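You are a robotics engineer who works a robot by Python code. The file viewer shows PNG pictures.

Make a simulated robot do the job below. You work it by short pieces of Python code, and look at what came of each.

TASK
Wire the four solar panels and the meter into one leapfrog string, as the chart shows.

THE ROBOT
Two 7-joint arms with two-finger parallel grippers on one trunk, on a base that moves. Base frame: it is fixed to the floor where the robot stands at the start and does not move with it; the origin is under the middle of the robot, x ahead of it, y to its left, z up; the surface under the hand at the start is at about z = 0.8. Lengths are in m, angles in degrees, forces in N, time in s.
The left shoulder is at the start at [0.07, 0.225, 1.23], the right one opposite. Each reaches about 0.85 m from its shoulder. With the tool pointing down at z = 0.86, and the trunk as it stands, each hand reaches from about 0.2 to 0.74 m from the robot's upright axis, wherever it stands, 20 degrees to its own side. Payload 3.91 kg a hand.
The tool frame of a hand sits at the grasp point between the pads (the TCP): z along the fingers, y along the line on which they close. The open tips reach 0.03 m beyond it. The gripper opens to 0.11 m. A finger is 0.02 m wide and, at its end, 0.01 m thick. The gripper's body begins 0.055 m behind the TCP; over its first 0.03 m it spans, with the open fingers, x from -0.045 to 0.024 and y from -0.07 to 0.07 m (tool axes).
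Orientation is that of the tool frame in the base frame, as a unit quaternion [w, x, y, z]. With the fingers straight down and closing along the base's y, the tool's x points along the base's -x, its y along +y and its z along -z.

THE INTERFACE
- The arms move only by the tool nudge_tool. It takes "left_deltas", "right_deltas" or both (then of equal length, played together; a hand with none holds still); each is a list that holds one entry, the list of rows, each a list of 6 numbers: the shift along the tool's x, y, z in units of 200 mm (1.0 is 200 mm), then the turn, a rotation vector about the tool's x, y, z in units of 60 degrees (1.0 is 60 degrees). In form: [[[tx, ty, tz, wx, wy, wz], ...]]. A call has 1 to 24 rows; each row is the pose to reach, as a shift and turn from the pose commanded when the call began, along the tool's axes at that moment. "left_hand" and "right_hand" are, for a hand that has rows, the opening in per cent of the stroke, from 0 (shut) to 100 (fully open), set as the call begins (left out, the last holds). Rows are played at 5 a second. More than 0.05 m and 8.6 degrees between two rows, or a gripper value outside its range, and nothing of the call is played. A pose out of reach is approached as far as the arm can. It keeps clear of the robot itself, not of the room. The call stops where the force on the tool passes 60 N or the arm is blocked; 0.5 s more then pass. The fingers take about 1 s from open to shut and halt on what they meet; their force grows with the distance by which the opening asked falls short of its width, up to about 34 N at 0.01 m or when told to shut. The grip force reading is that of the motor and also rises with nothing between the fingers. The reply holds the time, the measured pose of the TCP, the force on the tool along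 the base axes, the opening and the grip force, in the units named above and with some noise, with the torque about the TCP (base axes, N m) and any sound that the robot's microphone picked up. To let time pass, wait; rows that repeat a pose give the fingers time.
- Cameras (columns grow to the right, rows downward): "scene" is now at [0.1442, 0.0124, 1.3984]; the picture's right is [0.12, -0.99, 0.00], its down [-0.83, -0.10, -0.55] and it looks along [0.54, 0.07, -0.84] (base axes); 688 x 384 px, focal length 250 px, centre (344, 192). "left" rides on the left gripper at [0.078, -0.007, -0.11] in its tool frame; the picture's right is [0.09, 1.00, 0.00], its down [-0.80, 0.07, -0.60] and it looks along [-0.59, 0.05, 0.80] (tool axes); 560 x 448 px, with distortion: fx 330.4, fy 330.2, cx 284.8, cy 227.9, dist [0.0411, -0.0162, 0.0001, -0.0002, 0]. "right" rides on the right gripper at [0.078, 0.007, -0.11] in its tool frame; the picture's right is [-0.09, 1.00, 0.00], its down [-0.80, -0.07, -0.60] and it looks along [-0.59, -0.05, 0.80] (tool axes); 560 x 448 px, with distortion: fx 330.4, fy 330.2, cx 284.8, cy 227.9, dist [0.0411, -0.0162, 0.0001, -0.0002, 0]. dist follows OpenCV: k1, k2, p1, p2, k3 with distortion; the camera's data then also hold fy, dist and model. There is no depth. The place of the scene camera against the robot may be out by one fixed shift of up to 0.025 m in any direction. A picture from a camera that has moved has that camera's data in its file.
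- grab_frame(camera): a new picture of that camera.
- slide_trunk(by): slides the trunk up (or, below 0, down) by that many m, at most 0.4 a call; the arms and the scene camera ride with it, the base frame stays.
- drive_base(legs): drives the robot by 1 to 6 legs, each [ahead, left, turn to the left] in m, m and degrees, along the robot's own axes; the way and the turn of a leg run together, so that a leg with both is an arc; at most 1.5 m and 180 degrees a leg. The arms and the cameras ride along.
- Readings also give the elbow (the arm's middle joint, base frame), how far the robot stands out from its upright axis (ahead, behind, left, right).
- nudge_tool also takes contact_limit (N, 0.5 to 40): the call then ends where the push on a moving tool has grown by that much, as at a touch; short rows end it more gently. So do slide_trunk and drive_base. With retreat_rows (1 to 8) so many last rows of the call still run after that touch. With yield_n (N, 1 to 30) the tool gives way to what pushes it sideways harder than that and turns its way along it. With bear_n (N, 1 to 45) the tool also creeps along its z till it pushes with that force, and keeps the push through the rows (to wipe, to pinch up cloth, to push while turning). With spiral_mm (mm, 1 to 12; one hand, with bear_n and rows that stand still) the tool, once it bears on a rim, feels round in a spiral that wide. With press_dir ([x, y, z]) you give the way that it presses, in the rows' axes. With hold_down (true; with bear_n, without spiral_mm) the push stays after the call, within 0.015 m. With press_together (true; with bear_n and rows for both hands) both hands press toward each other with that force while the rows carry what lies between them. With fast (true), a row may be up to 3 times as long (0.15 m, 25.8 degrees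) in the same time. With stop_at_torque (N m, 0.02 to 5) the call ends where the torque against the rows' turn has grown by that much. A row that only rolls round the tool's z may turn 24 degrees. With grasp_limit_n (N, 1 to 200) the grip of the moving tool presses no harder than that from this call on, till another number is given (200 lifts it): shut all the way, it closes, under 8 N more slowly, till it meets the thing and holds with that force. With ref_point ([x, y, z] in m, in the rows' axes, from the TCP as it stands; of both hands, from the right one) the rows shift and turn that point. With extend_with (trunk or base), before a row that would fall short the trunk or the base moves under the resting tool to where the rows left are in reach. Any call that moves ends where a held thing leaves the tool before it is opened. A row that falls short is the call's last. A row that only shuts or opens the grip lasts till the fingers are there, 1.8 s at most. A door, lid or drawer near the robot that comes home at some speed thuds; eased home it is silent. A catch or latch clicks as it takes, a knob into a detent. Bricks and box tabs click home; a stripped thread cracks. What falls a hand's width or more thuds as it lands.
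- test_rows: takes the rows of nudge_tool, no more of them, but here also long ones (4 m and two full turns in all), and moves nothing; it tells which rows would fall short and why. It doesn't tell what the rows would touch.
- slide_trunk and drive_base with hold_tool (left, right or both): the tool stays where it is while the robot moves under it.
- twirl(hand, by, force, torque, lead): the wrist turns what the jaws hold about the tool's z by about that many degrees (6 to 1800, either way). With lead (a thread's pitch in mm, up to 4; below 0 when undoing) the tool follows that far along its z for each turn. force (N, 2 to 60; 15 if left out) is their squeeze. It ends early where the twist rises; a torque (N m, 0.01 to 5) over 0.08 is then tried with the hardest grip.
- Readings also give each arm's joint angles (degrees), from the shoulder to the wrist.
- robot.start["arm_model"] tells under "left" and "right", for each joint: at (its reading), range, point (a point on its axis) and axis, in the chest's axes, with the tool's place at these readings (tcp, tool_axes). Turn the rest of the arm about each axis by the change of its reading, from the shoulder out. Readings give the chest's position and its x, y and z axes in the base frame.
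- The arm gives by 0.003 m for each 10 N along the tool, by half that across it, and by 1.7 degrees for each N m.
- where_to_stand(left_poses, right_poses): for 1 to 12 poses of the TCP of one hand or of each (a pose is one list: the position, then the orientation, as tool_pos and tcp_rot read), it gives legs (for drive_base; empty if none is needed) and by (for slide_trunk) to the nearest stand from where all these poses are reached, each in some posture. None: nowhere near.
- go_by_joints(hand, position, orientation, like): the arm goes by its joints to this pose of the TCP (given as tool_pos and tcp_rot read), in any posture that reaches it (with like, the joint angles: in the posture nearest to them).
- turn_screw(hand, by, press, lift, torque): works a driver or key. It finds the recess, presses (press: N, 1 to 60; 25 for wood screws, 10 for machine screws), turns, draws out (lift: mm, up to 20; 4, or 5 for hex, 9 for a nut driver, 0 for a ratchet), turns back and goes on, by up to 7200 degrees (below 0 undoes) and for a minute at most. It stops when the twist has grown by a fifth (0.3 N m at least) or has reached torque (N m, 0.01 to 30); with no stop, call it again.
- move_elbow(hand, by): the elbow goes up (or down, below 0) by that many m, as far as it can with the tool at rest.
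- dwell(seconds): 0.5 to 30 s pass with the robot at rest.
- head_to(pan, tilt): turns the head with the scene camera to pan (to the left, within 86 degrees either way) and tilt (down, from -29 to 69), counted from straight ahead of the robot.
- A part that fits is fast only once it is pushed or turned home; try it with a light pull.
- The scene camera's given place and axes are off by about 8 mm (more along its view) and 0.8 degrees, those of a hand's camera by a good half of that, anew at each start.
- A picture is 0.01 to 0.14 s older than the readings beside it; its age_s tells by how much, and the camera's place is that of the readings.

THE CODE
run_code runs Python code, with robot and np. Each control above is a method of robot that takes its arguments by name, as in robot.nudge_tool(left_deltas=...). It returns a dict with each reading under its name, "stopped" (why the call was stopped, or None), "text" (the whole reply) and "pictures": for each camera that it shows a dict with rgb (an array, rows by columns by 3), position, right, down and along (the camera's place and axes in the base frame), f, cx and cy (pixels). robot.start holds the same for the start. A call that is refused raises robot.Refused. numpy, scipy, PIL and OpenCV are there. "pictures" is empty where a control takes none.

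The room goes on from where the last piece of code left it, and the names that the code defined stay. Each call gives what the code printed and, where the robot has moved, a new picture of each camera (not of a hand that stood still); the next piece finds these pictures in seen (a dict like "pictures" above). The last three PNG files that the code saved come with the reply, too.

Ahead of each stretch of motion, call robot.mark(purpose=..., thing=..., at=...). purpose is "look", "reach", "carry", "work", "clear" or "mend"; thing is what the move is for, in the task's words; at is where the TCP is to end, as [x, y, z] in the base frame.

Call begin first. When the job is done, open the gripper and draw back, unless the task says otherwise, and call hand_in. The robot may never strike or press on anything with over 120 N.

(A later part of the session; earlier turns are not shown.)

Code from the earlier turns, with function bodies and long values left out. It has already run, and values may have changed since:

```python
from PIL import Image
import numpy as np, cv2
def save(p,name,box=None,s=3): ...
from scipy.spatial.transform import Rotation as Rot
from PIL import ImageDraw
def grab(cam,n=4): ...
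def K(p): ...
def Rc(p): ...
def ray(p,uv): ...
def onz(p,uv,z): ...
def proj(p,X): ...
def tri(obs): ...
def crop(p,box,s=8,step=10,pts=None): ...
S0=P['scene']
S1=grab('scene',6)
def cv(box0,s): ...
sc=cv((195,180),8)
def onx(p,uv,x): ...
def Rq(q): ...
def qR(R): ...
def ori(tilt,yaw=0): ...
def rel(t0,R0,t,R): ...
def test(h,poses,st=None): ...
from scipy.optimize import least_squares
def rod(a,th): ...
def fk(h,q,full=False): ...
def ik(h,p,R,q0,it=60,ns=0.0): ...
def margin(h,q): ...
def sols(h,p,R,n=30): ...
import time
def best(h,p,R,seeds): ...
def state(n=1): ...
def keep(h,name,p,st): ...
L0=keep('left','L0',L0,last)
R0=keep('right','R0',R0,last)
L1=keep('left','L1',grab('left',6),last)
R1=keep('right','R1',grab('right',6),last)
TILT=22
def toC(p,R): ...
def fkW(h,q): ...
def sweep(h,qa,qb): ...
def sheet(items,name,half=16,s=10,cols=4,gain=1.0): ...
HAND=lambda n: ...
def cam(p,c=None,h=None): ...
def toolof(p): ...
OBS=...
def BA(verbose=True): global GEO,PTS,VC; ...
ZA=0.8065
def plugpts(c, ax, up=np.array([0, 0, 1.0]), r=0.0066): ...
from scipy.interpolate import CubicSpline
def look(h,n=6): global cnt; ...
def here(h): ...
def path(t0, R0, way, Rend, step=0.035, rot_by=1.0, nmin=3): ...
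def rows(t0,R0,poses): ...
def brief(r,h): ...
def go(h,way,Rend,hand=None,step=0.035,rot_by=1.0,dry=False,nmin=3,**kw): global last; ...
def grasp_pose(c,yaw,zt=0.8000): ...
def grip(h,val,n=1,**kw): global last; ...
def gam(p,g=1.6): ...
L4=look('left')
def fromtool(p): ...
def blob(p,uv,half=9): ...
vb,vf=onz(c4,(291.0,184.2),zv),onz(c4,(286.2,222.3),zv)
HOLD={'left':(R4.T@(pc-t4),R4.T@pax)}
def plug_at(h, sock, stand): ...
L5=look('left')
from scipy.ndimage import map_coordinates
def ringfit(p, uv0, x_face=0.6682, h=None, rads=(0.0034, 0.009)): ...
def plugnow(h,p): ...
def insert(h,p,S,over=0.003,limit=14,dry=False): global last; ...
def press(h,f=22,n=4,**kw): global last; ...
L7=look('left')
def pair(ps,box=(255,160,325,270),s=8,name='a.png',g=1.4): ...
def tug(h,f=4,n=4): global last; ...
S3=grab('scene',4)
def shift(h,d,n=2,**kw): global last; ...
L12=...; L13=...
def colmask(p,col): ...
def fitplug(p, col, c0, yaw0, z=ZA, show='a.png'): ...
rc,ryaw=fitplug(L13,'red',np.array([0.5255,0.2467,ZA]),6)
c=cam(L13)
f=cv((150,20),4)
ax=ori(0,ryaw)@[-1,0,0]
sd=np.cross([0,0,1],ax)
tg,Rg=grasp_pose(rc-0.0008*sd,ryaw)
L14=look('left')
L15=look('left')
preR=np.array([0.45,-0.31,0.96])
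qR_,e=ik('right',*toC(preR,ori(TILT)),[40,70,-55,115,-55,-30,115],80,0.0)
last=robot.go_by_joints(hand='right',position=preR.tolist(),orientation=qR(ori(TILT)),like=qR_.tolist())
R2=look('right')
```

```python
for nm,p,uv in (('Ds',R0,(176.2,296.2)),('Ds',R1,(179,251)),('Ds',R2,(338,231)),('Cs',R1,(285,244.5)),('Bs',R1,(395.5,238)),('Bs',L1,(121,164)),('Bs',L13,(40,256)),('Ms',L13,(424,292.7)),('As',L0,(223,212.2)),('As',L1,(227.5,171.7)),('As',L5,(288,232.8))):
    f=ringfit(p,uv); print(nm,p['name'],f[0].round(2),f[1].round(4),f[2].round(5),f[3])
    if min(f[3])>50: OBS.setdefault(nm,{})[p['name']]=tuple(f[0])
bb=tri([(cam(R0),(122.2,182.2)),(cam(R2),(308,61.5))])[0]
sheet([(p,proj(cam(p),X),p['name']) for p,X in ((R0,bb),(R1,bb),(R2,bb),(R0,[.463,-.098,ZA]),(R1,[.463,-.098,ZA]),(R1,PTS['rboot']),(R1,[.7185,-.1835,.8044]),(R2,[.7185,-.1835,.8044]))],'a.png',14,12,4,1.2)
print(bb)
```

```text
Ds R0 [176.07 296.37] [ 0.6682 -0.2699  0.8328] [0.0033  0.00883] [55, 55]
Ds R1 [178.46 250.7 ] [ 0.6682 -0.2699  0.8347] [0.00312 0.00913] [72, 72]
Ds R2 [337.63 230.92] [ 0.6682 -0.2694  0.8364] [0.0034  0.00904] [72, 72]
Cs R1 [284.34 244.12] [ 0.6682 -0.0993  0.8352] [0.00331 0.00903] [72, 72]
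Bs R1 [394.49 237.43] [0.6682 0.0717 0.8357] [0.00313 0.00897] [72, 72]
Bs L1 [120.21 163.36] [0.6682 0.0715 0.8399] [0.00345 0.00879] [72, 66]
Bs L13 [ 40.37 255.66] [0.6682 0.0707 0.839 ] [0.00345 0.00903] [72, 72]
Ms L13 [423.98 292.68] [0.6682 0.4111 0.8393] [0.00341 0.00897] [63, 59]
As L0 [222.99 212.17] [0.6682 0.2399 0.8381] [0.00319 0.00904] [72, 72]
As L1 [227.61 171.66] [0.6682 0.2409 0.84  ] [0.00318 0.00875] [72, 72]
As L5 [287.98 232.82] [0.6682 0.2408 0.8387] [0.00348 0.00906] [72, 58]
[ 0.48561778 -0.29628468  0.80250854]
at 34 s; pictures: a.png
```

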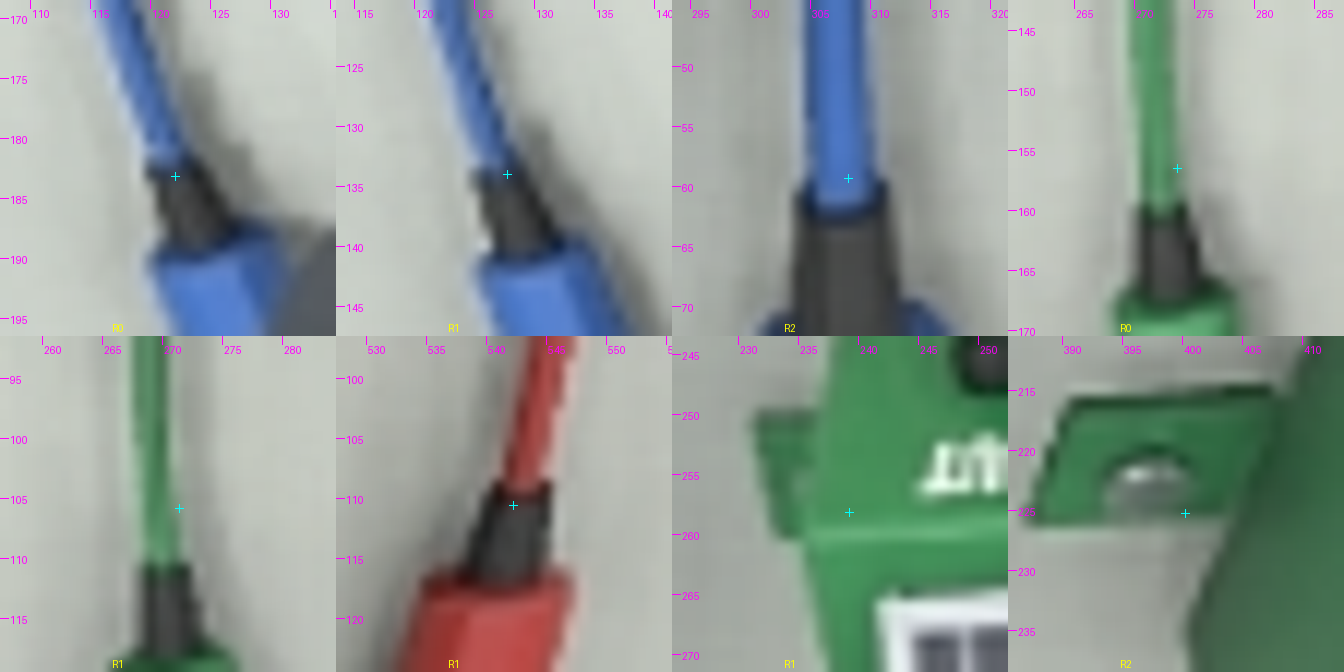

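```python
OBS['bboot']={'R0':(121.5,182.0),'R1':(127.0,133.2),'R2':(307.6,61.0)}
OBS['gboot']={'R0':(272.3,160.0),'R1':(270.3,111.0)}
OBS['rboot']['R1']=(543.0,109.0); OBS['rboot']['L13']=(290.4,93.8)
BA()
# scene camera
crop(S0,(170,90,520,300),4,10).save('b.png')
so=[(S0,(230.8,129.0),PTS['Ms']),(S0,(285.5,134.2),PTS['As']),(S0,(341.3,139.6),PTS['Bs']),(S1,sc(311,359),PTS['Ms']),(S1,sc(734,400),PTS['As']),(S1,sc(1171,441),PTS['Bs']),
(S0,(271.9,184.8),PTS['rboot']),(S0,(396.4,208.5),PTS['gboot']),(S0,(471,211.5),PTS['bboot']),(S0,(211,187),PTS['kboot']),(S1,sc(593,838),PTS['rboot'])]
def scam(p,x):
    q=dict(p); q['position']=p['position']+x[:3]; R2=Rc(p)@Rot.from_rotvec(x[3:],degrees=True).as_matrix(); q['right'],q['down'],q['along']=R2.T; return q
s=least_squares(lambda x:np.r_[np.ravel([proj(scam(p,x),X)-uv for p,uv,X in so]),x[:3]/.04,x[3:]/1.6],np.zeros(6),x_scale=[.001]*3+[.1]*3); SC=s.x; print(SC,s.fun.round(1))
```

```text
Ms [0.6673 0.4106 0.8395] {'L0': 0.0, 'L1': 0.1, 'L2': 0.1, 'L13': 0.1}
MscrR [0.7175 0.3224 0.8044] {'L0': 0.2, 'L1': 0.1, 'L2': 0.1}
AscrL [0.7179 0.2767 0.8045] {'L0': 0.1, 'L1': 0.1, 'L2': 0.1}
kboot [0.4701 0.4056 0.8066] {'L0': 0.2, 'L1': 0.2, 'L2': 0.1, 'L3': 0.0}
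rboot [0.4997 0.2436 0.8066] {'L0': 0.3, 'L1': 0.2, 'L2': 0.2, 'R1': 0.1, 'L13': 0.1}
kvb [0.4812 0.4043 0.8119] {'L2': 0.2, 'L3': 0.1}
kvf [0.5103 0.4021 0.8126] {'L2': 0.2, 'L3': 0.1}
Ds [ 0.6691 -0.2695  0.8372] {'R0': 0.2, 'R1': 0.2, 'R2': 0.0}
Bs [0.6679 0.0709 0.8391] {'R1': 0.1, 'L1': 0.1, 'L13': 0.0}
As [0.6678 0.2407 0.8391] {'L0': 0.1, 'L1': 0.0, 'L5': 0.0}
bboot [ 0.4862 -0.297   0.8041] {'R0': 0.1, 'R1': 0.1, 'R2': 0.1}
gboot [ 0.4734 -0.1012  0.7989] {'R0': 0.0, 'R1': 0.0}
fing L0 [-0.  -0.3]; fing L0 [0.1 0.4]; fing L0 [0.1 0.4]; fing L0 [-0.2 -0. ]; fing R0 [-0.1 -0.5]; fing R0 [0.2 0.2]; fing R0 [0.  0.2]; fing R0 [-0.2 -0. ]; fing L3 [-0.4  0.1]; fing L3 [ 0.4 -1.4]; 
{'left': array([-1.84, -3.14,  1.39, -0.06,  0.05,  0.35]), 'right': array([-3.43, -1.48,  9.44, -0.38, -0.16, -0.23])} [0.0094 0.0294 0.0005] 10.5
[-0.0194673   0.00009277 -0.02379505  0.45990785  1.34664866 -0.25462289] [ 0.2 -0.2  0.2  0.   0.   0.1  0.2 -0.1  0.2 -0.3 -0.  -0.4 -0.1  0.5 -0.1  0.1 -0.1  0.1 -0.3  0.7 -0.1 -0.6 -0.5  0.  -0.6  0.3  0.8 -0.2]
at 34 s; pictures: b.png
```

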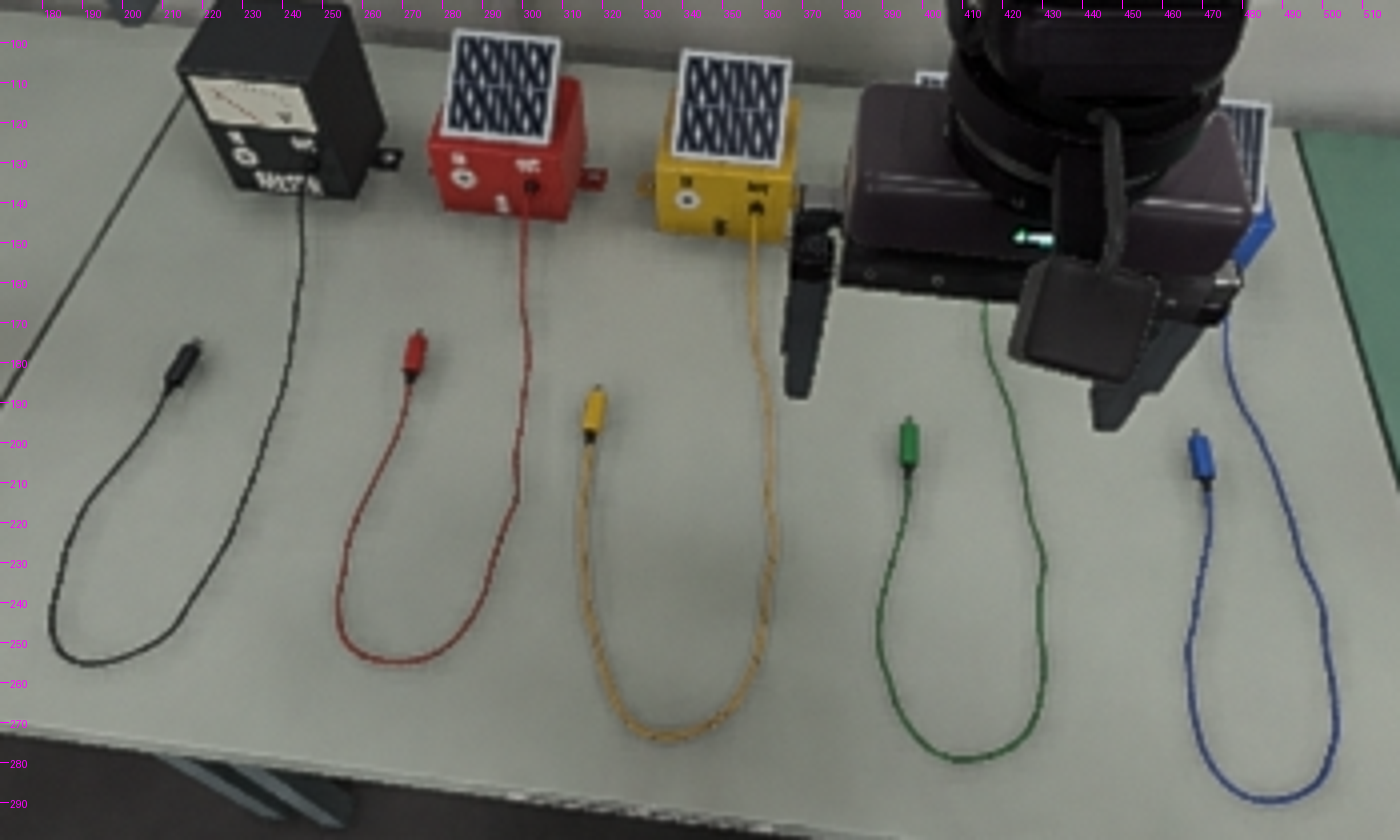

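```python
f4=cv((170,90),4); cs0=scam(S0,SC)
TR={'k':[(297,280),(285,385),(255,470),(215,560),(170,632),(95,665),(60,650),(52,610),(65,545),(100,485),(140,435)],
'r':[(526,330),(522,420),(516,500),(495,570),(465,635),(400,662),(350,645),(338,605),(350,535),(380,475),(403,425)],
'y':[(760,350),(769,450),(772,540),(762,625),(735,700),(670,738),(620,705),(595,635),(584,555),(583,500)],
'g':[(992,355),(1018,450),(1040,545),(1042,640),(1030,725),(965,760),(910,725),(880,645),(888,575),(903,520)],
'b':[(1232,380),(1275,470),(1305,570),(1328,660),(1332,760),(1275,802),(1215,765),(1190,680),(1198,600),(1208,530)]}
OUT={'k':.359,'r':.189,'y':.019,'g':-.151,'b':-.321}; BOOT={'k':PTS['kboot'],'r':PTS['rboot'],'y':np.array([.468,.1105,ZA]),'g':np.array([.4705,-.0995,ZA]),'b':np.array([.485,-.297,ZA])}
def cable0(k,ds=0.015):
    pts=np.array([[.66,OUT[k],.839],[.63,OUT[k],.832]]+[onz(cs0,f4(*a),.802) for a in TR[k]]+[BOOT[k]])
    s=np.r_[0,np.cumsum(np.linalg.norm(np.diff(pts,axis=0),axis=1))]; cs=CubicSpline(s,pts); n=int(s[-1]/ds)+1
    return cs(np.linspace(0,s[-1],n))
from scipy.linalg import solveh_banded
def simulate(X,boots,Lgb=.04,mu=.6):
    X=X.copy(); n=len(X); ds=np.linalg.norm(np.diff(X,axis=0),axis=1).mean(); w=ds; EI=Lgb**3; kb=EI/ds**3; ks=300/ds*1.0; kt=50*w/1e-3/50
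    D2=np.diff(np.eye(n),2,axis=0); Kb=np.kron(kb*D2.T@D2,np.eye(3)); free=np.ones(n,bool); free[[0,1,-1,-2]]=False; fr=np.repeat(free,3)
    for b in boots:
        Xp=X.copy(); X[-1]=b; X[-2]=b-[ds,0,0]; X[1]=X[0]-[ds,0,0]
        for it in range(14):
            e=np.diff(X,axis=0); L=np.linalg.norm(e,axis=1); u=e/L[:,None]; T=ks*(L-ds)
            g=(Kb@X.ravel()).reshape(n,3); g[:-1]-=T[:,None]*u; g[1:]+=T[:,None]*u; g[:,2]+=w; H=Kb.copy()
            for i in range(n-1):
                B=ks*np.outer(u[i],u[i])+min(max(T[i],0),1)/L[i]*np.eye(3); a=3*i
                H[a:a+3,a:a+3]+=B;H[a+3:a+6,a+3:a+6]+=B;H[a:a+3,a+3:a+6]-=B;H[a+3:a+6,a:a+3]-=B
            pen=np.maximum(0,.8025-X[:,2]); g[:,2]-=kt*pen; N=np.minimum(kt*pen,3*w)
            d=(X-Xp)[:,:2]; cf=mu*N/np.maximum(np.linalg.norm(d,axis=1),2e-4 if it>1 else 2e-3); g[:,:2]+=cf[:,None]*d
            H[np.diag_indices(3*n)]+=np.c_[cf,cf,kt*(X[:,2]<.8035)].ravel()+0.3
            dx=np.zeros(3*n); dx[fr]=-np.linalg.solve(H[np.ix_(fr,fr)],g.ravel()[fr]); dx*=min(1,.006/abs(dx).max()); X+=dx.reshape(n,3)
    return X
def bootpath(t0,way,n=90):
    from scipy.interpolate import BSpline
    C=np.array([t0]+list(way),float); k=min(3,len(C)-1); kn=np.r_[[0]*k,np.linspace(0,1,len(C)-k+1),[1]*k]
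    Pp=BSpline(kn,C,k)(np.linspace(0,1,400)); s=np.r_[0,np.cumsum(np.linalg.norm(np.diff(Pp,axis=0),axis=1))]
    return np.array([np.interp(np.arange(0,s[-1],.005),s,Pp[:,j]) for j in range(3)]).T+[-.0138,0,-.026]
def plot(cabs,name,marks=()):
    im=Image.new('RGB',(1400,700),'white'); d=ImageDraw.Draw(im); tf_=lambda p:((0.52-p[1])*1450,(0.70-p[0])*1450)
    for x in np.arange(.3,.7,.1): d.line([tf_((x,.52)),tf_((x,-.45))],fill=(220,220,220)); d.text(tf_((x,.52)),'%.1f'%x,fill='black')
    for X,c in cabs: d.line([tf_(p) for p in X],fill=c,width=3)
    for b in marks: d.line([tf_(b),tf_(b+np.array([.048,0,0]))],fill='black',width=16)
    im.save(name)
t0=time.time()
Xk=simulate(cable0('k'),bootpath([.484,.404,.8325],[(0.487,0.404,0.89),(0.57,0.39,0.91),(0.59,0.25,0.895),(.597,.24,.865),(.642,.24,.865)]))
f6=cv((190,220),6); real=np.array([onz(scam(S3,SC),f6(*a),.803) for a in [(335,290),(365,390),(420,500),(432,600),(405,700),(290,778),(200,755),(180,690),(230,590),(330,500),(440,405)]])
r0=[.512,.2437,.8324]; e_=[(.59,-.099,.865),(.642,-.099,.865)]
Xa=simulate(cable0('r'),bootpath(r0,[(.512,.24,.91),(.52,.1,.93),(.55,-.09,.90)]+e_))
Xb=simulate(cable0('r'),bootpath(r0,[(.50,.24,.90),(.42,.15,.905),(.40,-.08,.90),(.48,-.099,.89)]+e_))
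print(time.time()-t0,[round(np.linalg.norm(np.diff(cable0(k),axis=0),axis=1).sum(),3) for k in TR])
plot([(Xk,'black'),(real,'gray'),(cable0('r'),'pink'),(Xa,'orange'),(Xb,'red'),(cable0('y'),'gold'),(cable0('g'),'green'),(cable0('b'),'blue')],'a.png',[BOOT[k] for k in 'ygb'])
```

```text
8.503338098526001 [np.float64(0.626), np.float64(0.611), np.float64(0.623), np.float64(0.613), np.float64(0.629)]
at 34 s; pictures: a.png
```

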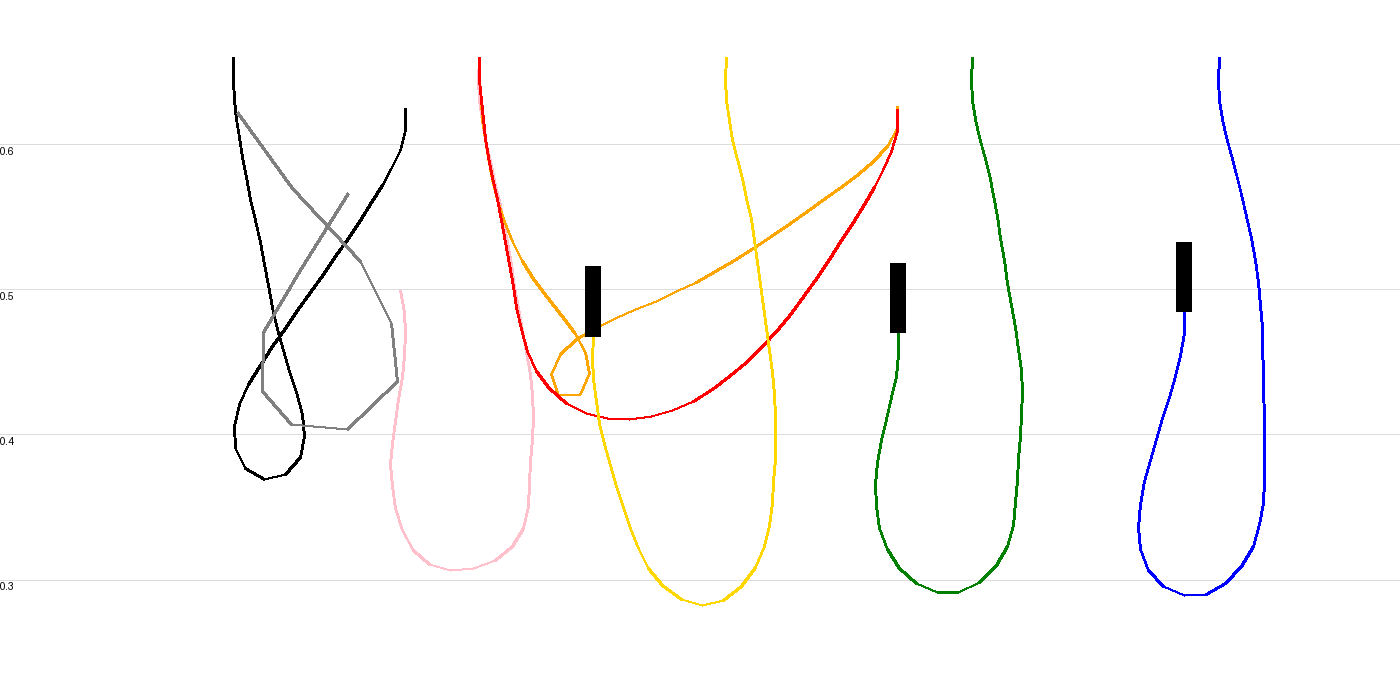

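```python
kp=bootpath([.484,.404,.8325],[(0.487,0.404,0.89),(0.57,0.39,0.91),(0.59,0.25,0.895),(.597,.24,.865),(.642,.24,.865)])
cabs=[(real,'gray')]
for (Lg,mu),c in (((.055,.5),'black'),((.07,.5),'purple'),((.055,.25),'cyan')):
    cabs.append((simulate(cable0('k'),kp,Lg,mu),c))
    cabs.append((simulate(cable0('r'),bootpath(r0,[(.50,.24,.90),(.42,.15,.905),(.40,-.08,.90),(.48,-.099,.89)]+e_),Lg,mu),c))
plot(cabs,'a.png',[BOOT[k] for k in 'ygb'])
cabs=[]
for (Lg,mu),c in (((.055,.5),'black'),((.07,.5),'purple')):
    X=cable0('r'); bp=bootpath(r0,[(.50,.24,.93),(.42,.15,.96),(.40,-.08,.93),(.48,-.099,.89)]+e_)
    for ch in np.array_split(bp,5):
        X=simulate(X,ch,Lg,mu); cabs.append((X,c))
plot(cabs,'b.png',[BOOT[k] for k in 'ygb'])
```

```text
at 34 s; pictures: a.png, b.png
```

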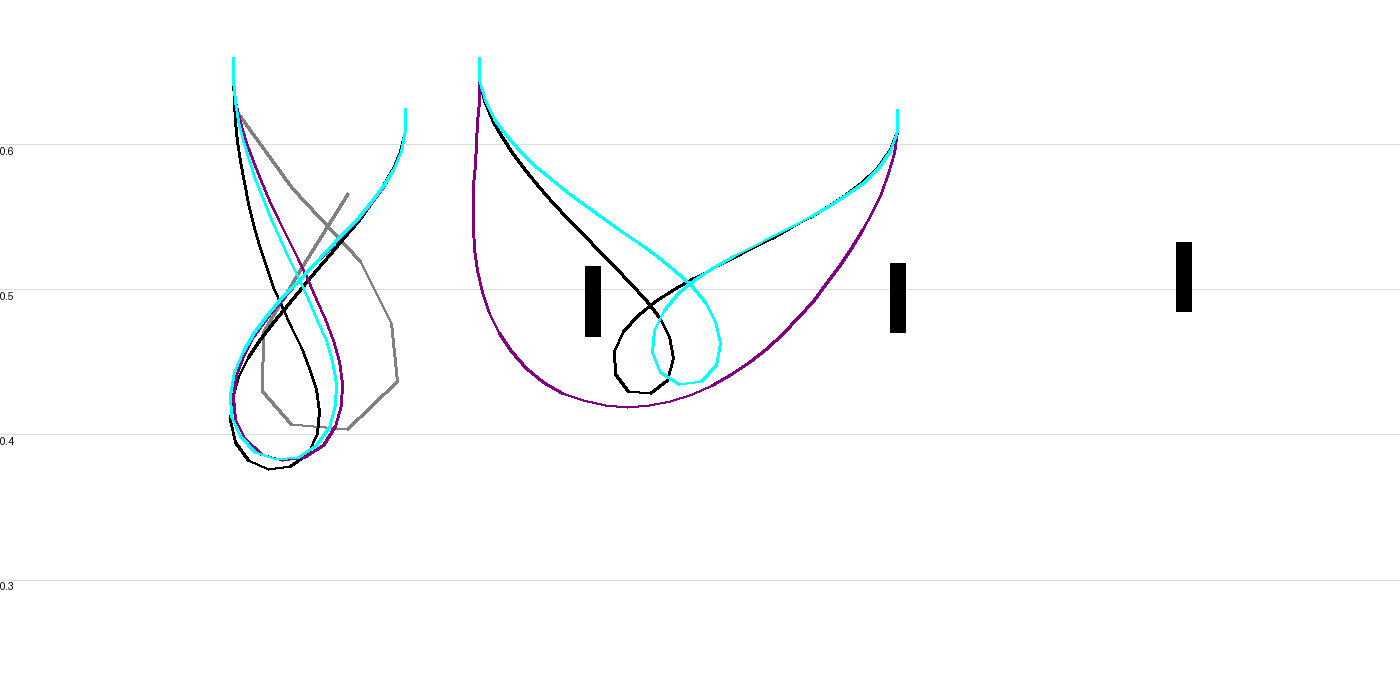

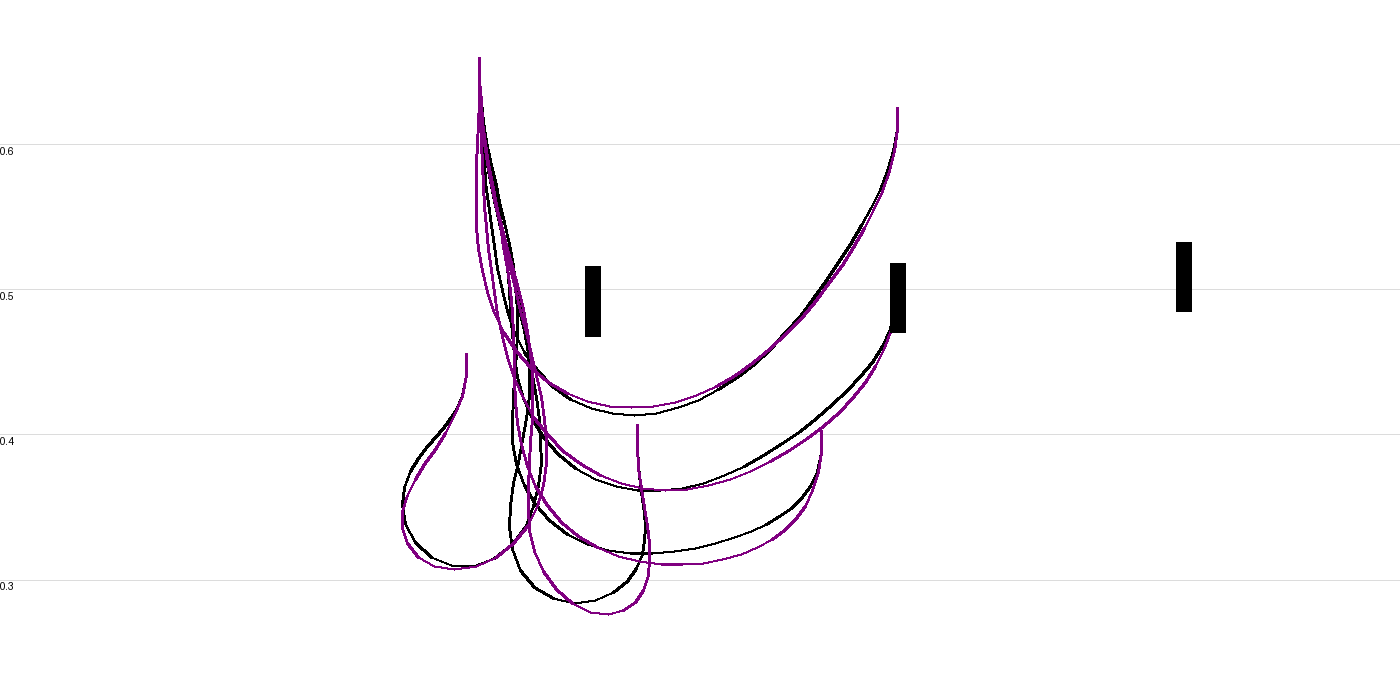

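```python
HOLD0=HOLD['left']
def hold_from(vb_uv,vf_uv,p=None):
    # top-edge ends of the held plug against the first grasp (same depth, shifted in the picture)
    c=cam(L4); t,R=toolof(L4); o=c['position']
    a=o+ray(c,vb_uv)[1]*np.linalg.norm(vb-o); b=o+ray(c,vf_uv)[1]*np.linalg.norm(vf-o)
    return R.T@((a+b)/2-[0,0,.0063]-t),R.T@((b-a)/np.linalg.norm(b-a))
HOLD['left']=hold_from((291.6,186.0),(286.2,223.4)); print(HOLD0,HOLD['left'])
SCk=np.array([0.668,-0.0993,0.8385])
te,Re=plug_at('left',SCk,0.015); print(te,Rot.from_matrix(Re@ori(TILT).T).as_rotvec(degrees=True))
way=[(.505,.24,.94),(.43,.16,.985),(.42,-.03,.95),(.52,-.09,.895),te-[.025,0,0],te]
robot.mark(purpose="carry", thing="panel A's red plug to IN of panel C", at=te.tolist())
r=go('left',way,Re,step=0.036)
if r:
    L16=look('left'); crop(gam(L16,1.3),(235,140,345,295),7,10,proj(cam(L16),SCk)).save('a.png')
```

```text
(array([-0.00216335, -0.00031871,  0.02955208]), array([-0.92787372,  0.0152232 ,  0.37258369])) (array([-0.002768  , -0.00013145,  0.02916344]), array([-0.92659296,  0.00619498,  0.37601476]))
[ 0.61597012 -0.09908485  0.86448232] [ 0.         -0.08749026 -0.35494847]
t 42.1 stopped None | left [0.617, -0.0968, 0.8659] F [-0.8, 0.9, 0.7] T [0.03, 0.0, -0.01] gap 0.0122 grip 33.6 q [36.1, -8.6, -46.0, 60.1, -18.2, -74.7, 64.1]
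["left joints allow a turn about the tool's z of: [340.0, -40.0]"]
  err mm [0.3 2.9 2.1] deg [-0.43  0.23  0.04]
at 42 s; pictures: scene, left, a.png
```

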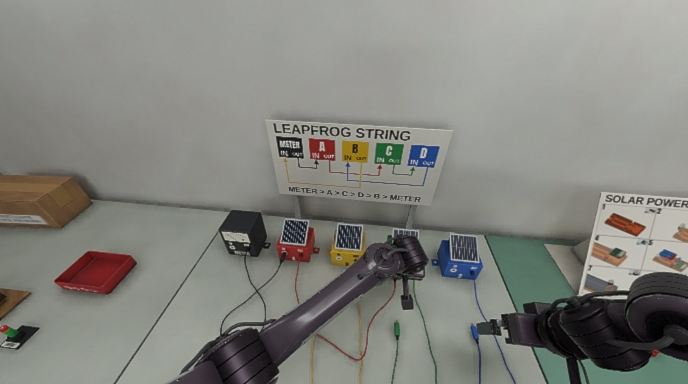

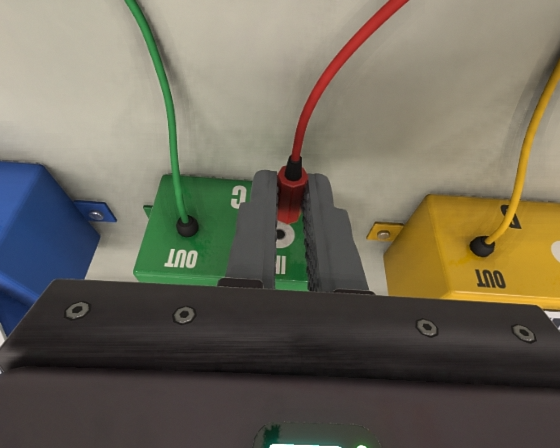

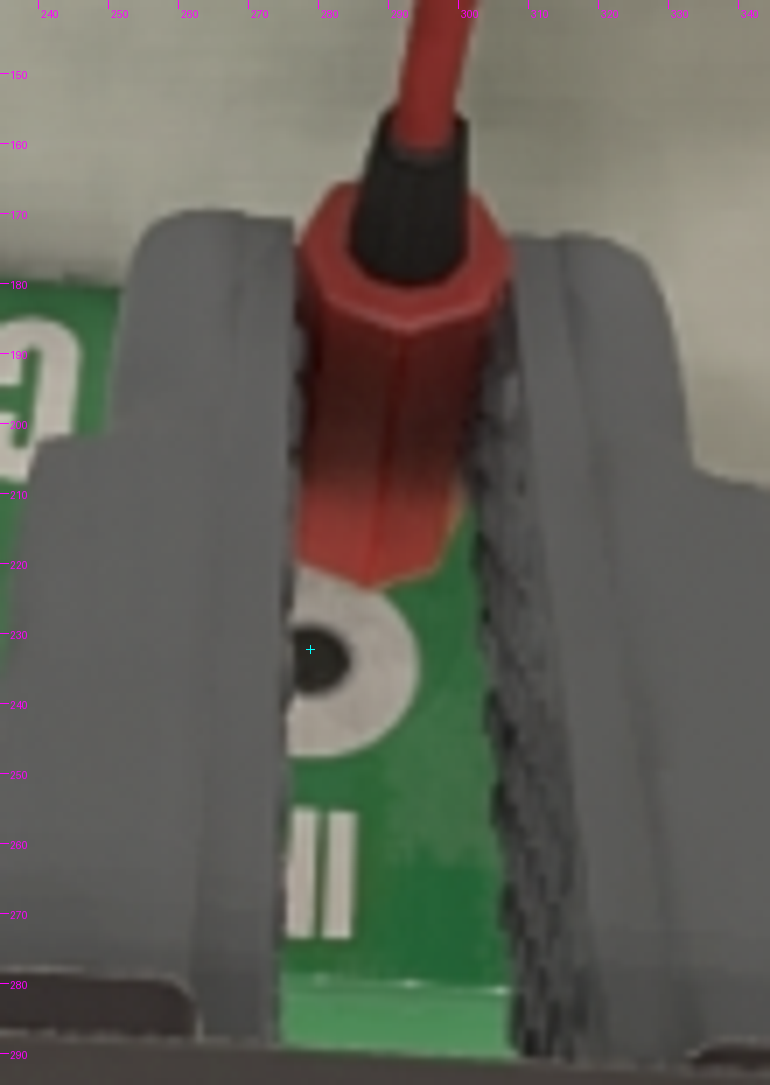

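```python
t,R=toolof(L7); cf=t+R@(HOLD0[0]+0.0148*HOLD0[1]); print('model front centre',proj(cam(L7),cf))
t,R=toolof(L12); print('L12 seated ring: predicted',proj(cam(L12),PTS['As']))
# outer ring arc only
def arcfit(p,uv0,a0,a1,x_face=0.6678):
    c=cam(p); g=p['rgb'].astype(float).min(2); X=onx(c,uv0,x_face); E=[]
    for a in np.radians(np.arange(a0,a1,4)):
        d=np.array([0,np.cos(a),np.sin(a)]); rs=np.linspace(0.0078,0.0115,38); uv=proj(c,X+rs[:,None]*d); f=map_coordinates(g,[uv[:,1],uv[:,0]],order=1)
        w=f[:4].mean(); o=f[-6:].mean()
        if w-o>25:
            j=np.argmax(f<(w+o)/2)
            if j>0: E.append((X+d*np.interp(-(w+o)/2,-f[j-1:j+1],rs[j-1:j+1]))[1:])
    E=np.array(E); s=least_squares(lambda x:(np.linalg.norm(E-x,axis=1)-.00903)*1000,X[1:],x_scale=1e-3,loss='cauchy',f_scale=.1); X=np.r_[x_face,s.x]
    return proj(c,X),X,len(E)
print(arcfit(L7,(287.3,210.5),20,130)); print(arcfit(L12,(285.5,211.5),-20,200))
print(ringfit(L16,(278.6,233.7),0.6678)); print(arcfit(L16,(278.6,233.7),-40,95))
```

```text
model front centre [286.62333502 211.4578754 ]
L12 seated ring: predicted [286.32908559 211.23343133]
(array([286.86790817, 211.33887742]), array([0.6678    , 0.24049261, 0.84095137]), 18)
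(array([285.60041337, 212.27012179]), array([0.6678    , 0.24030332, 0.83973174]), 54)
(array([278.90171473, 233.81465913]), array([ 0.6678    , -0.0992564 ,  0.83962143]), array([0.00337772, 0.00901418]), [61, 41])
(array([278.8131898 , 233.95436197]), array([ 0.6678    , -0.0993033 ,  0.83971923]), 34)
at 42 s; pictures: none, as the robot has not moved
```

```python
SCk=ringfit(L16,(278.6,233.7),0.6678)[1]
x0=last['left_tool_pos'][0]; c,a=plugnow('left',L16); free=SCk[0]-(c+0.0235*a)[0]
robot.mark(purpose="work", thing="panel A's red plug into IN of panel C", at=plug_at('left',SCk,-0.009)[0].tolist())
tf=insert('left',L16,SCk)
L17=look('left'); depth=last['left_tool_pos'][0]-x0-free; print('pin depth mm',depth*1000)
if depth>0.003:
    press('left',22)
L18=look('left'); pair([L17,L18,L7],s=7)
```

```text
tip to socket mm [14.6 -2.7 -0.8] axis [ 1.     0.001 -0.004]
t 44.6 stopped None | left [0.6406, -0.0981, 0.8655] F [-8.6, 0.3, -1.5] T [-0.05, 0.22, 0.0] gap 0.0122 grip 34.1 q [40.5, -11.5, -44.6, 51.4, -17.7, -71.4, 62.1]
["left joints allow a turn about the tool's z of: [300.0, -20.0]", 'heard: snap']
from seated pose mm [-0.3  0.4  0.2]
pin depth mm 9.028107038886567
t 45.5 stopped None | left [0.6406, -0.0983, 0.8656] F [-21.0, 0.5, 0.2] T [0.0, 0.48, 0.06] gap 0.0122 grip 34.2 q [41.4, -12.4, -43.8, 49.1, -17.9, -71.0, 61.6]
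["left joints allow a turn about the tool's z of: [290.0, -10.0]"]
moved mm cam [ 2.2 -0.7 -0.5] tool [ 0.  -0.2  0.1]
at 46 s; pictures: scene, left, a.png
```

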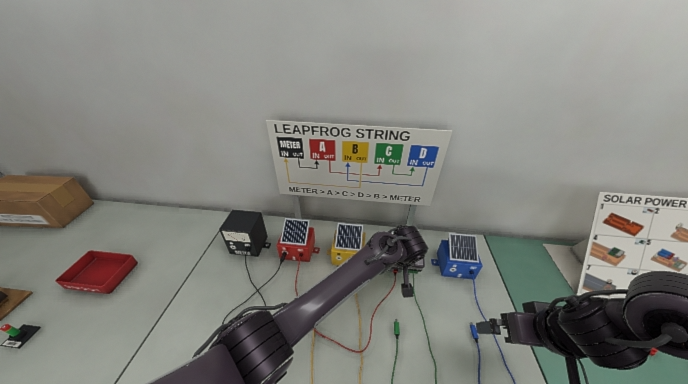

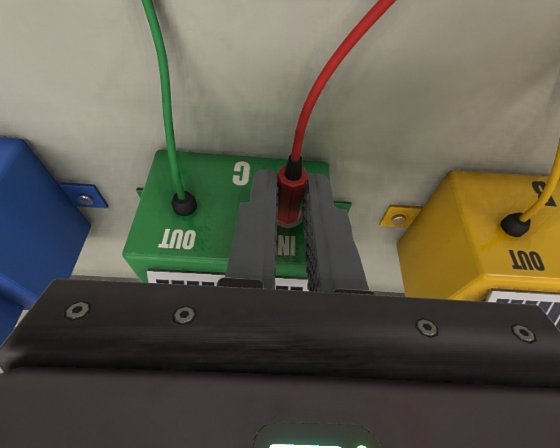

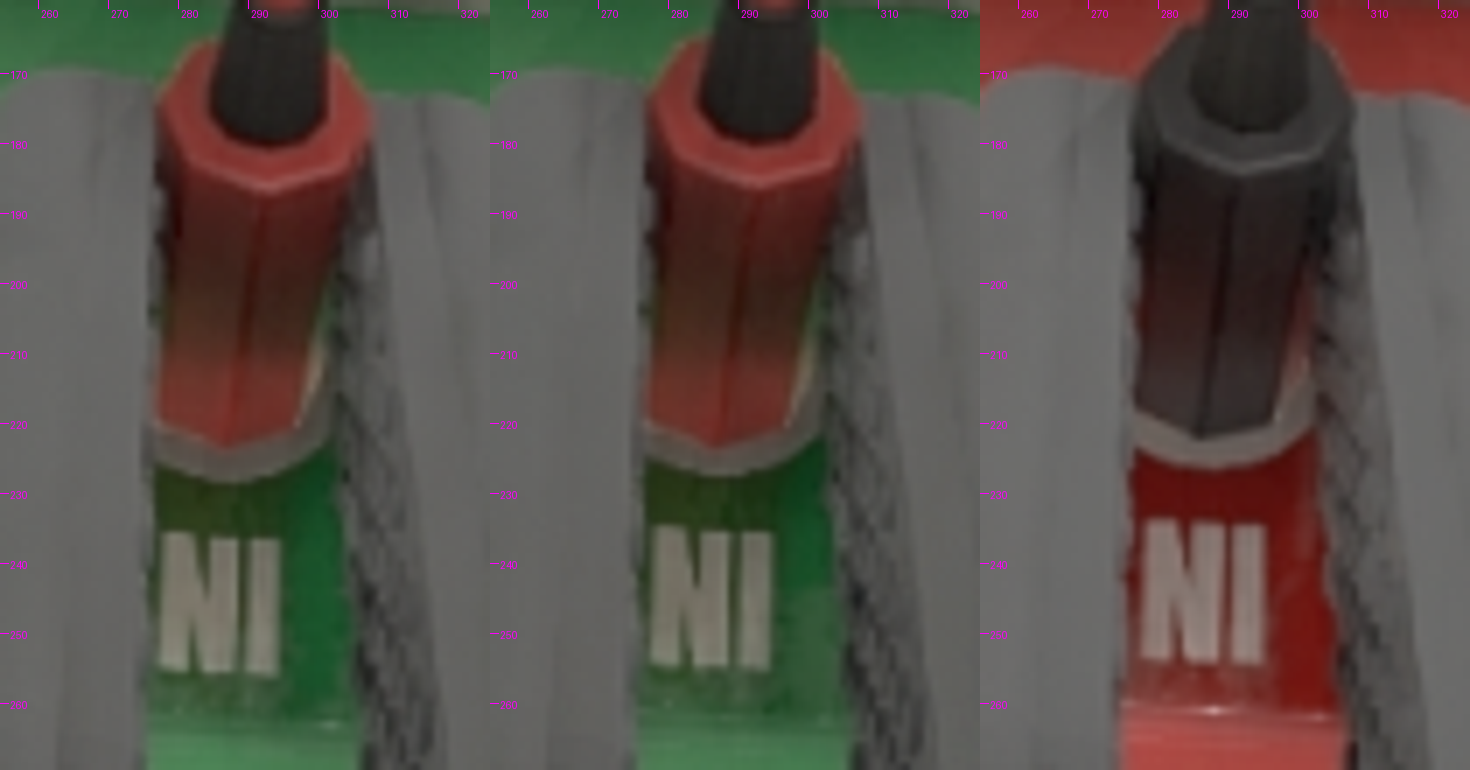

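```python
shift('left',[-0.0098,0,0],3)
L19=look('left')
if abs(last['left_contact_force'][0])<5:
    robot.mark(purpose="clear", thing="panel A's red plug", at=[0.45,0.26,0.94])
    grip('left',28); L20=look('left'); pair([L18,L19,L20],s=7)
else: pair([L18,L19],s=7)
gc,gyaw=fitplug(R0,'green',np.array([.495,-.099,ZA]),0,show='b.png'); print(gc,gyaw)
```

```text
t 46.4 stopped None | left [0.6404, -0.0983, 0.8653] F [-1.4, -2.2, -1.8] T [-0.04, 0.11, -0.03] gap 0.0122 grip 33.8 q [40.1, -11.2, -44.8, 52.1, -17.4, -71.4, 62.1]
["left joints allow a turn about the tool's z of: [310.0, -20.0]"]
t 47.5 stopped None | left [0.6406, -0.0977, 0.8663] F [-0.1, 1.0, 0.5] T [0.0, -0.01, -0.01] gap 0.0313 grip 0.0 q [40.0, -10.8, -45.5, 52.8, -17.1, -71.4, 62.3]
["left joints allow a turn about the tool's z of: [310.0, -20.0]"]
[ 0.4941482  -0.10038771  0.8065    ] -0.40429242583568875
at 48 s; pictures: scene, left, a.png, b.png
```

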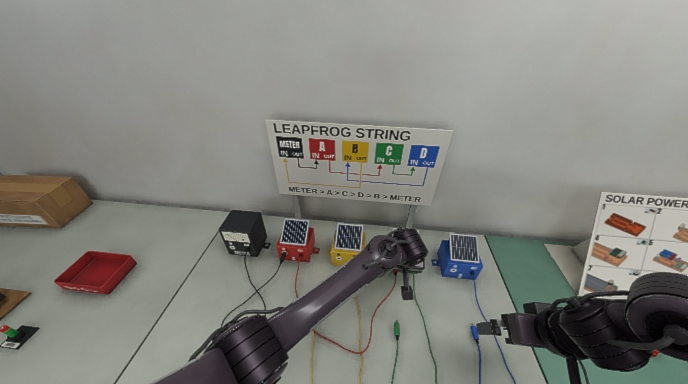

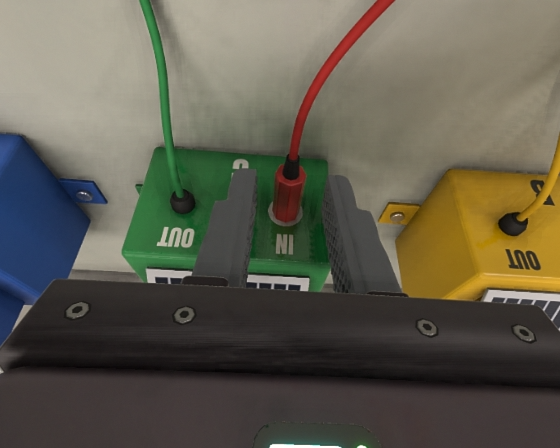

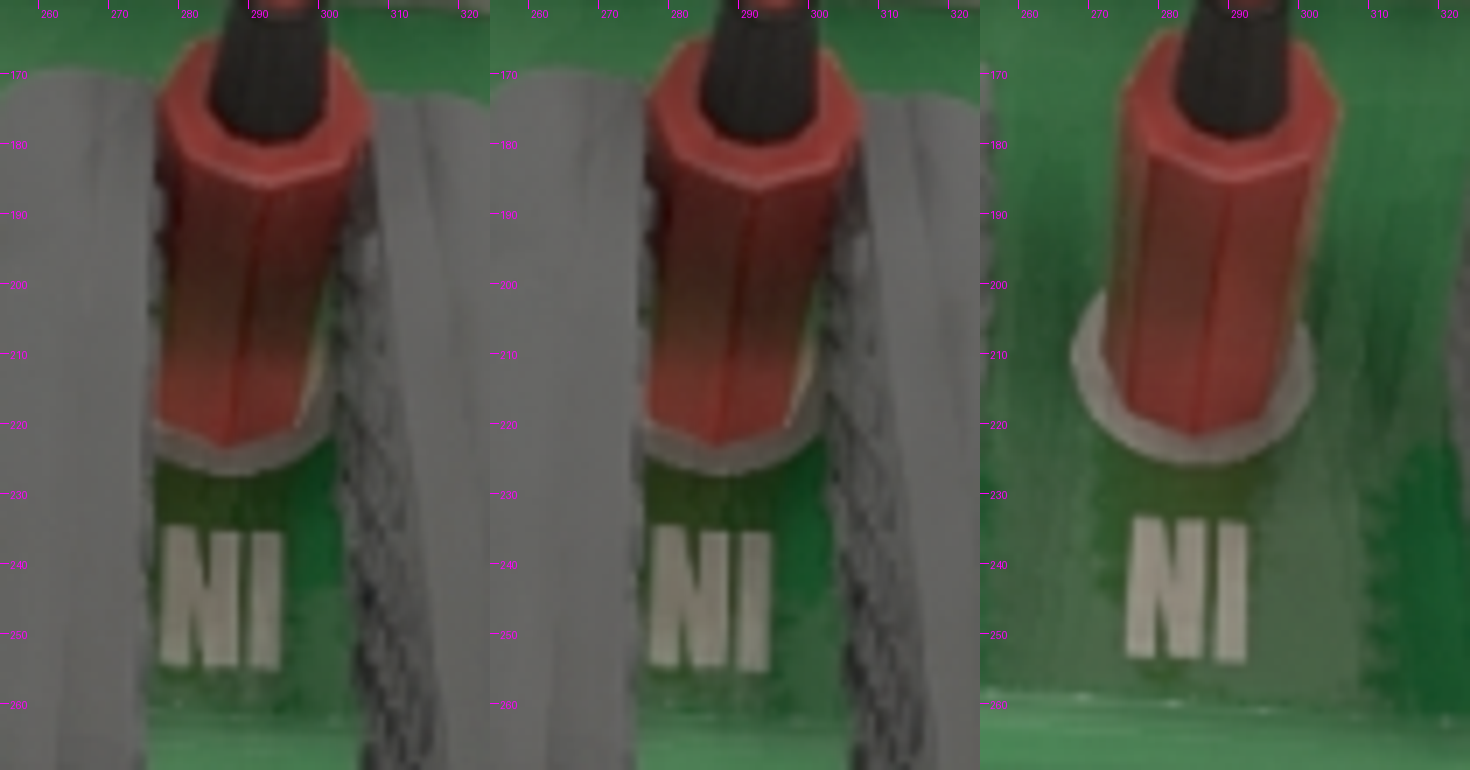

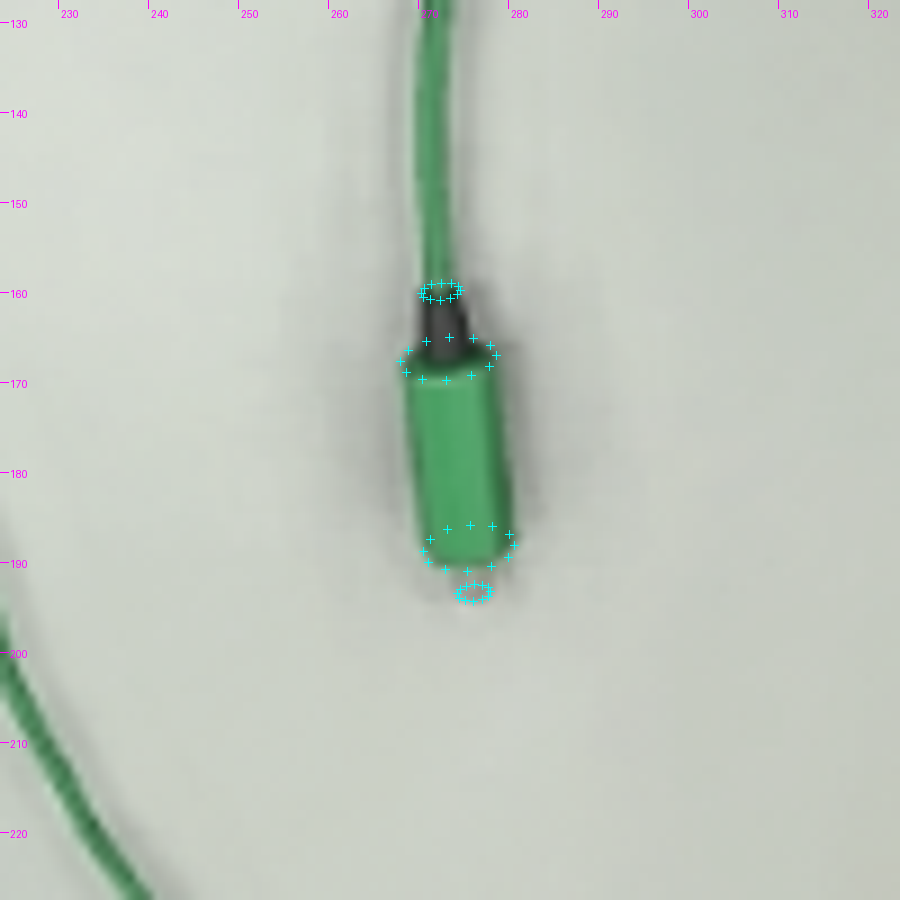

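```python
def pathn(t0,R0,way,Rend,n,lead=0,tail=0):
    ps=path(t0,R0,way,Rend,step=9,nmin=n); return [(t0,R0)]*lead+ps+[ps[-1]]*tail
tl,Rl=here('left'); tr_,Rr=here('right')
tg,Rg=grasp_pose(gc,gyaw); pre=tg+[-0.012,0,0.055]
pl=pathn(tl,Rl,[tl+[-.012,0,.05],(.58,-.06,.945),(.48,.10,.95),(.45,.27,.94)],ori(TILT),20,0,3)
pr=pathn(tr_,Rr,[(.455,-.2,.955),pre+[-.005,-.01,.03],pre],Rg,13,10,0)
d=dict(left_deltas=rows(tl,Rl,pl),right_deltas=rows(tr_,Rr,pr)); T_=robot.test_rows(**d)['text']; print(T_, min(np.linalg.norm(a[0]-b[0]) for a,b in zip(pl,pr)))
if 'short' not in T_:
    robot.mark(purpose="reach", thing="panel C's green plug", at=pre.tolist())
    last=robot.nudge_tool(**d,right_hand=28); brief(last,'left'); brief(last,'right'); print(last['left_elbow'],last['right_elbow'])
    R3=look('right'); L21=look('left')
    gc,gyaw=fitplug(R3,'green',gc,gyaw); print(gc,gyaw,(here('right')[0]-pre)*1000)
```

```text
every row is in reach 0.28331254767313624
t 54.8 stopped None | left [0.4502, 0.2694, 0.9414] F [-0.2, -0.4, -0.4] T [-0.01, -0.01, 0.0] gap 0.0313 grip 0.0 q [75.3, 75.3, -97.0, 127.5, -58.5, -32.2, 133.6]
["left joints allow a turn about the tool's z of: [310.0, -40.0]", "right joints allow a turn about the tool's z of: [20.0, -360.0]"]
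t 54.8 stopped None | right [0.4698, -0.1006, 0.8889] F [-0.6, -0.1, 0.3] T [0.0, 0.03, -0.03] gap 0.0314 grip 0.0 q [60.6, 37.4, -86.6, 111.2, -74.3, -47.7, 155.7]
["left joints allow a turn about the tool's z of: [310.0, -40.0]", "right joints allow a turn about the tool's z of: [20.0, -360.0]"]
[0.2026, 0.5104, 1.26] [0.3276, -0.3909, 1.1677]
[ 0.49663577 -0.10048561  0.8065    ] -0.4551662837832963 [-0.61120445  0.01010766  3.58433467]
at 55 s; pictures: scene, right, left, a.png
```

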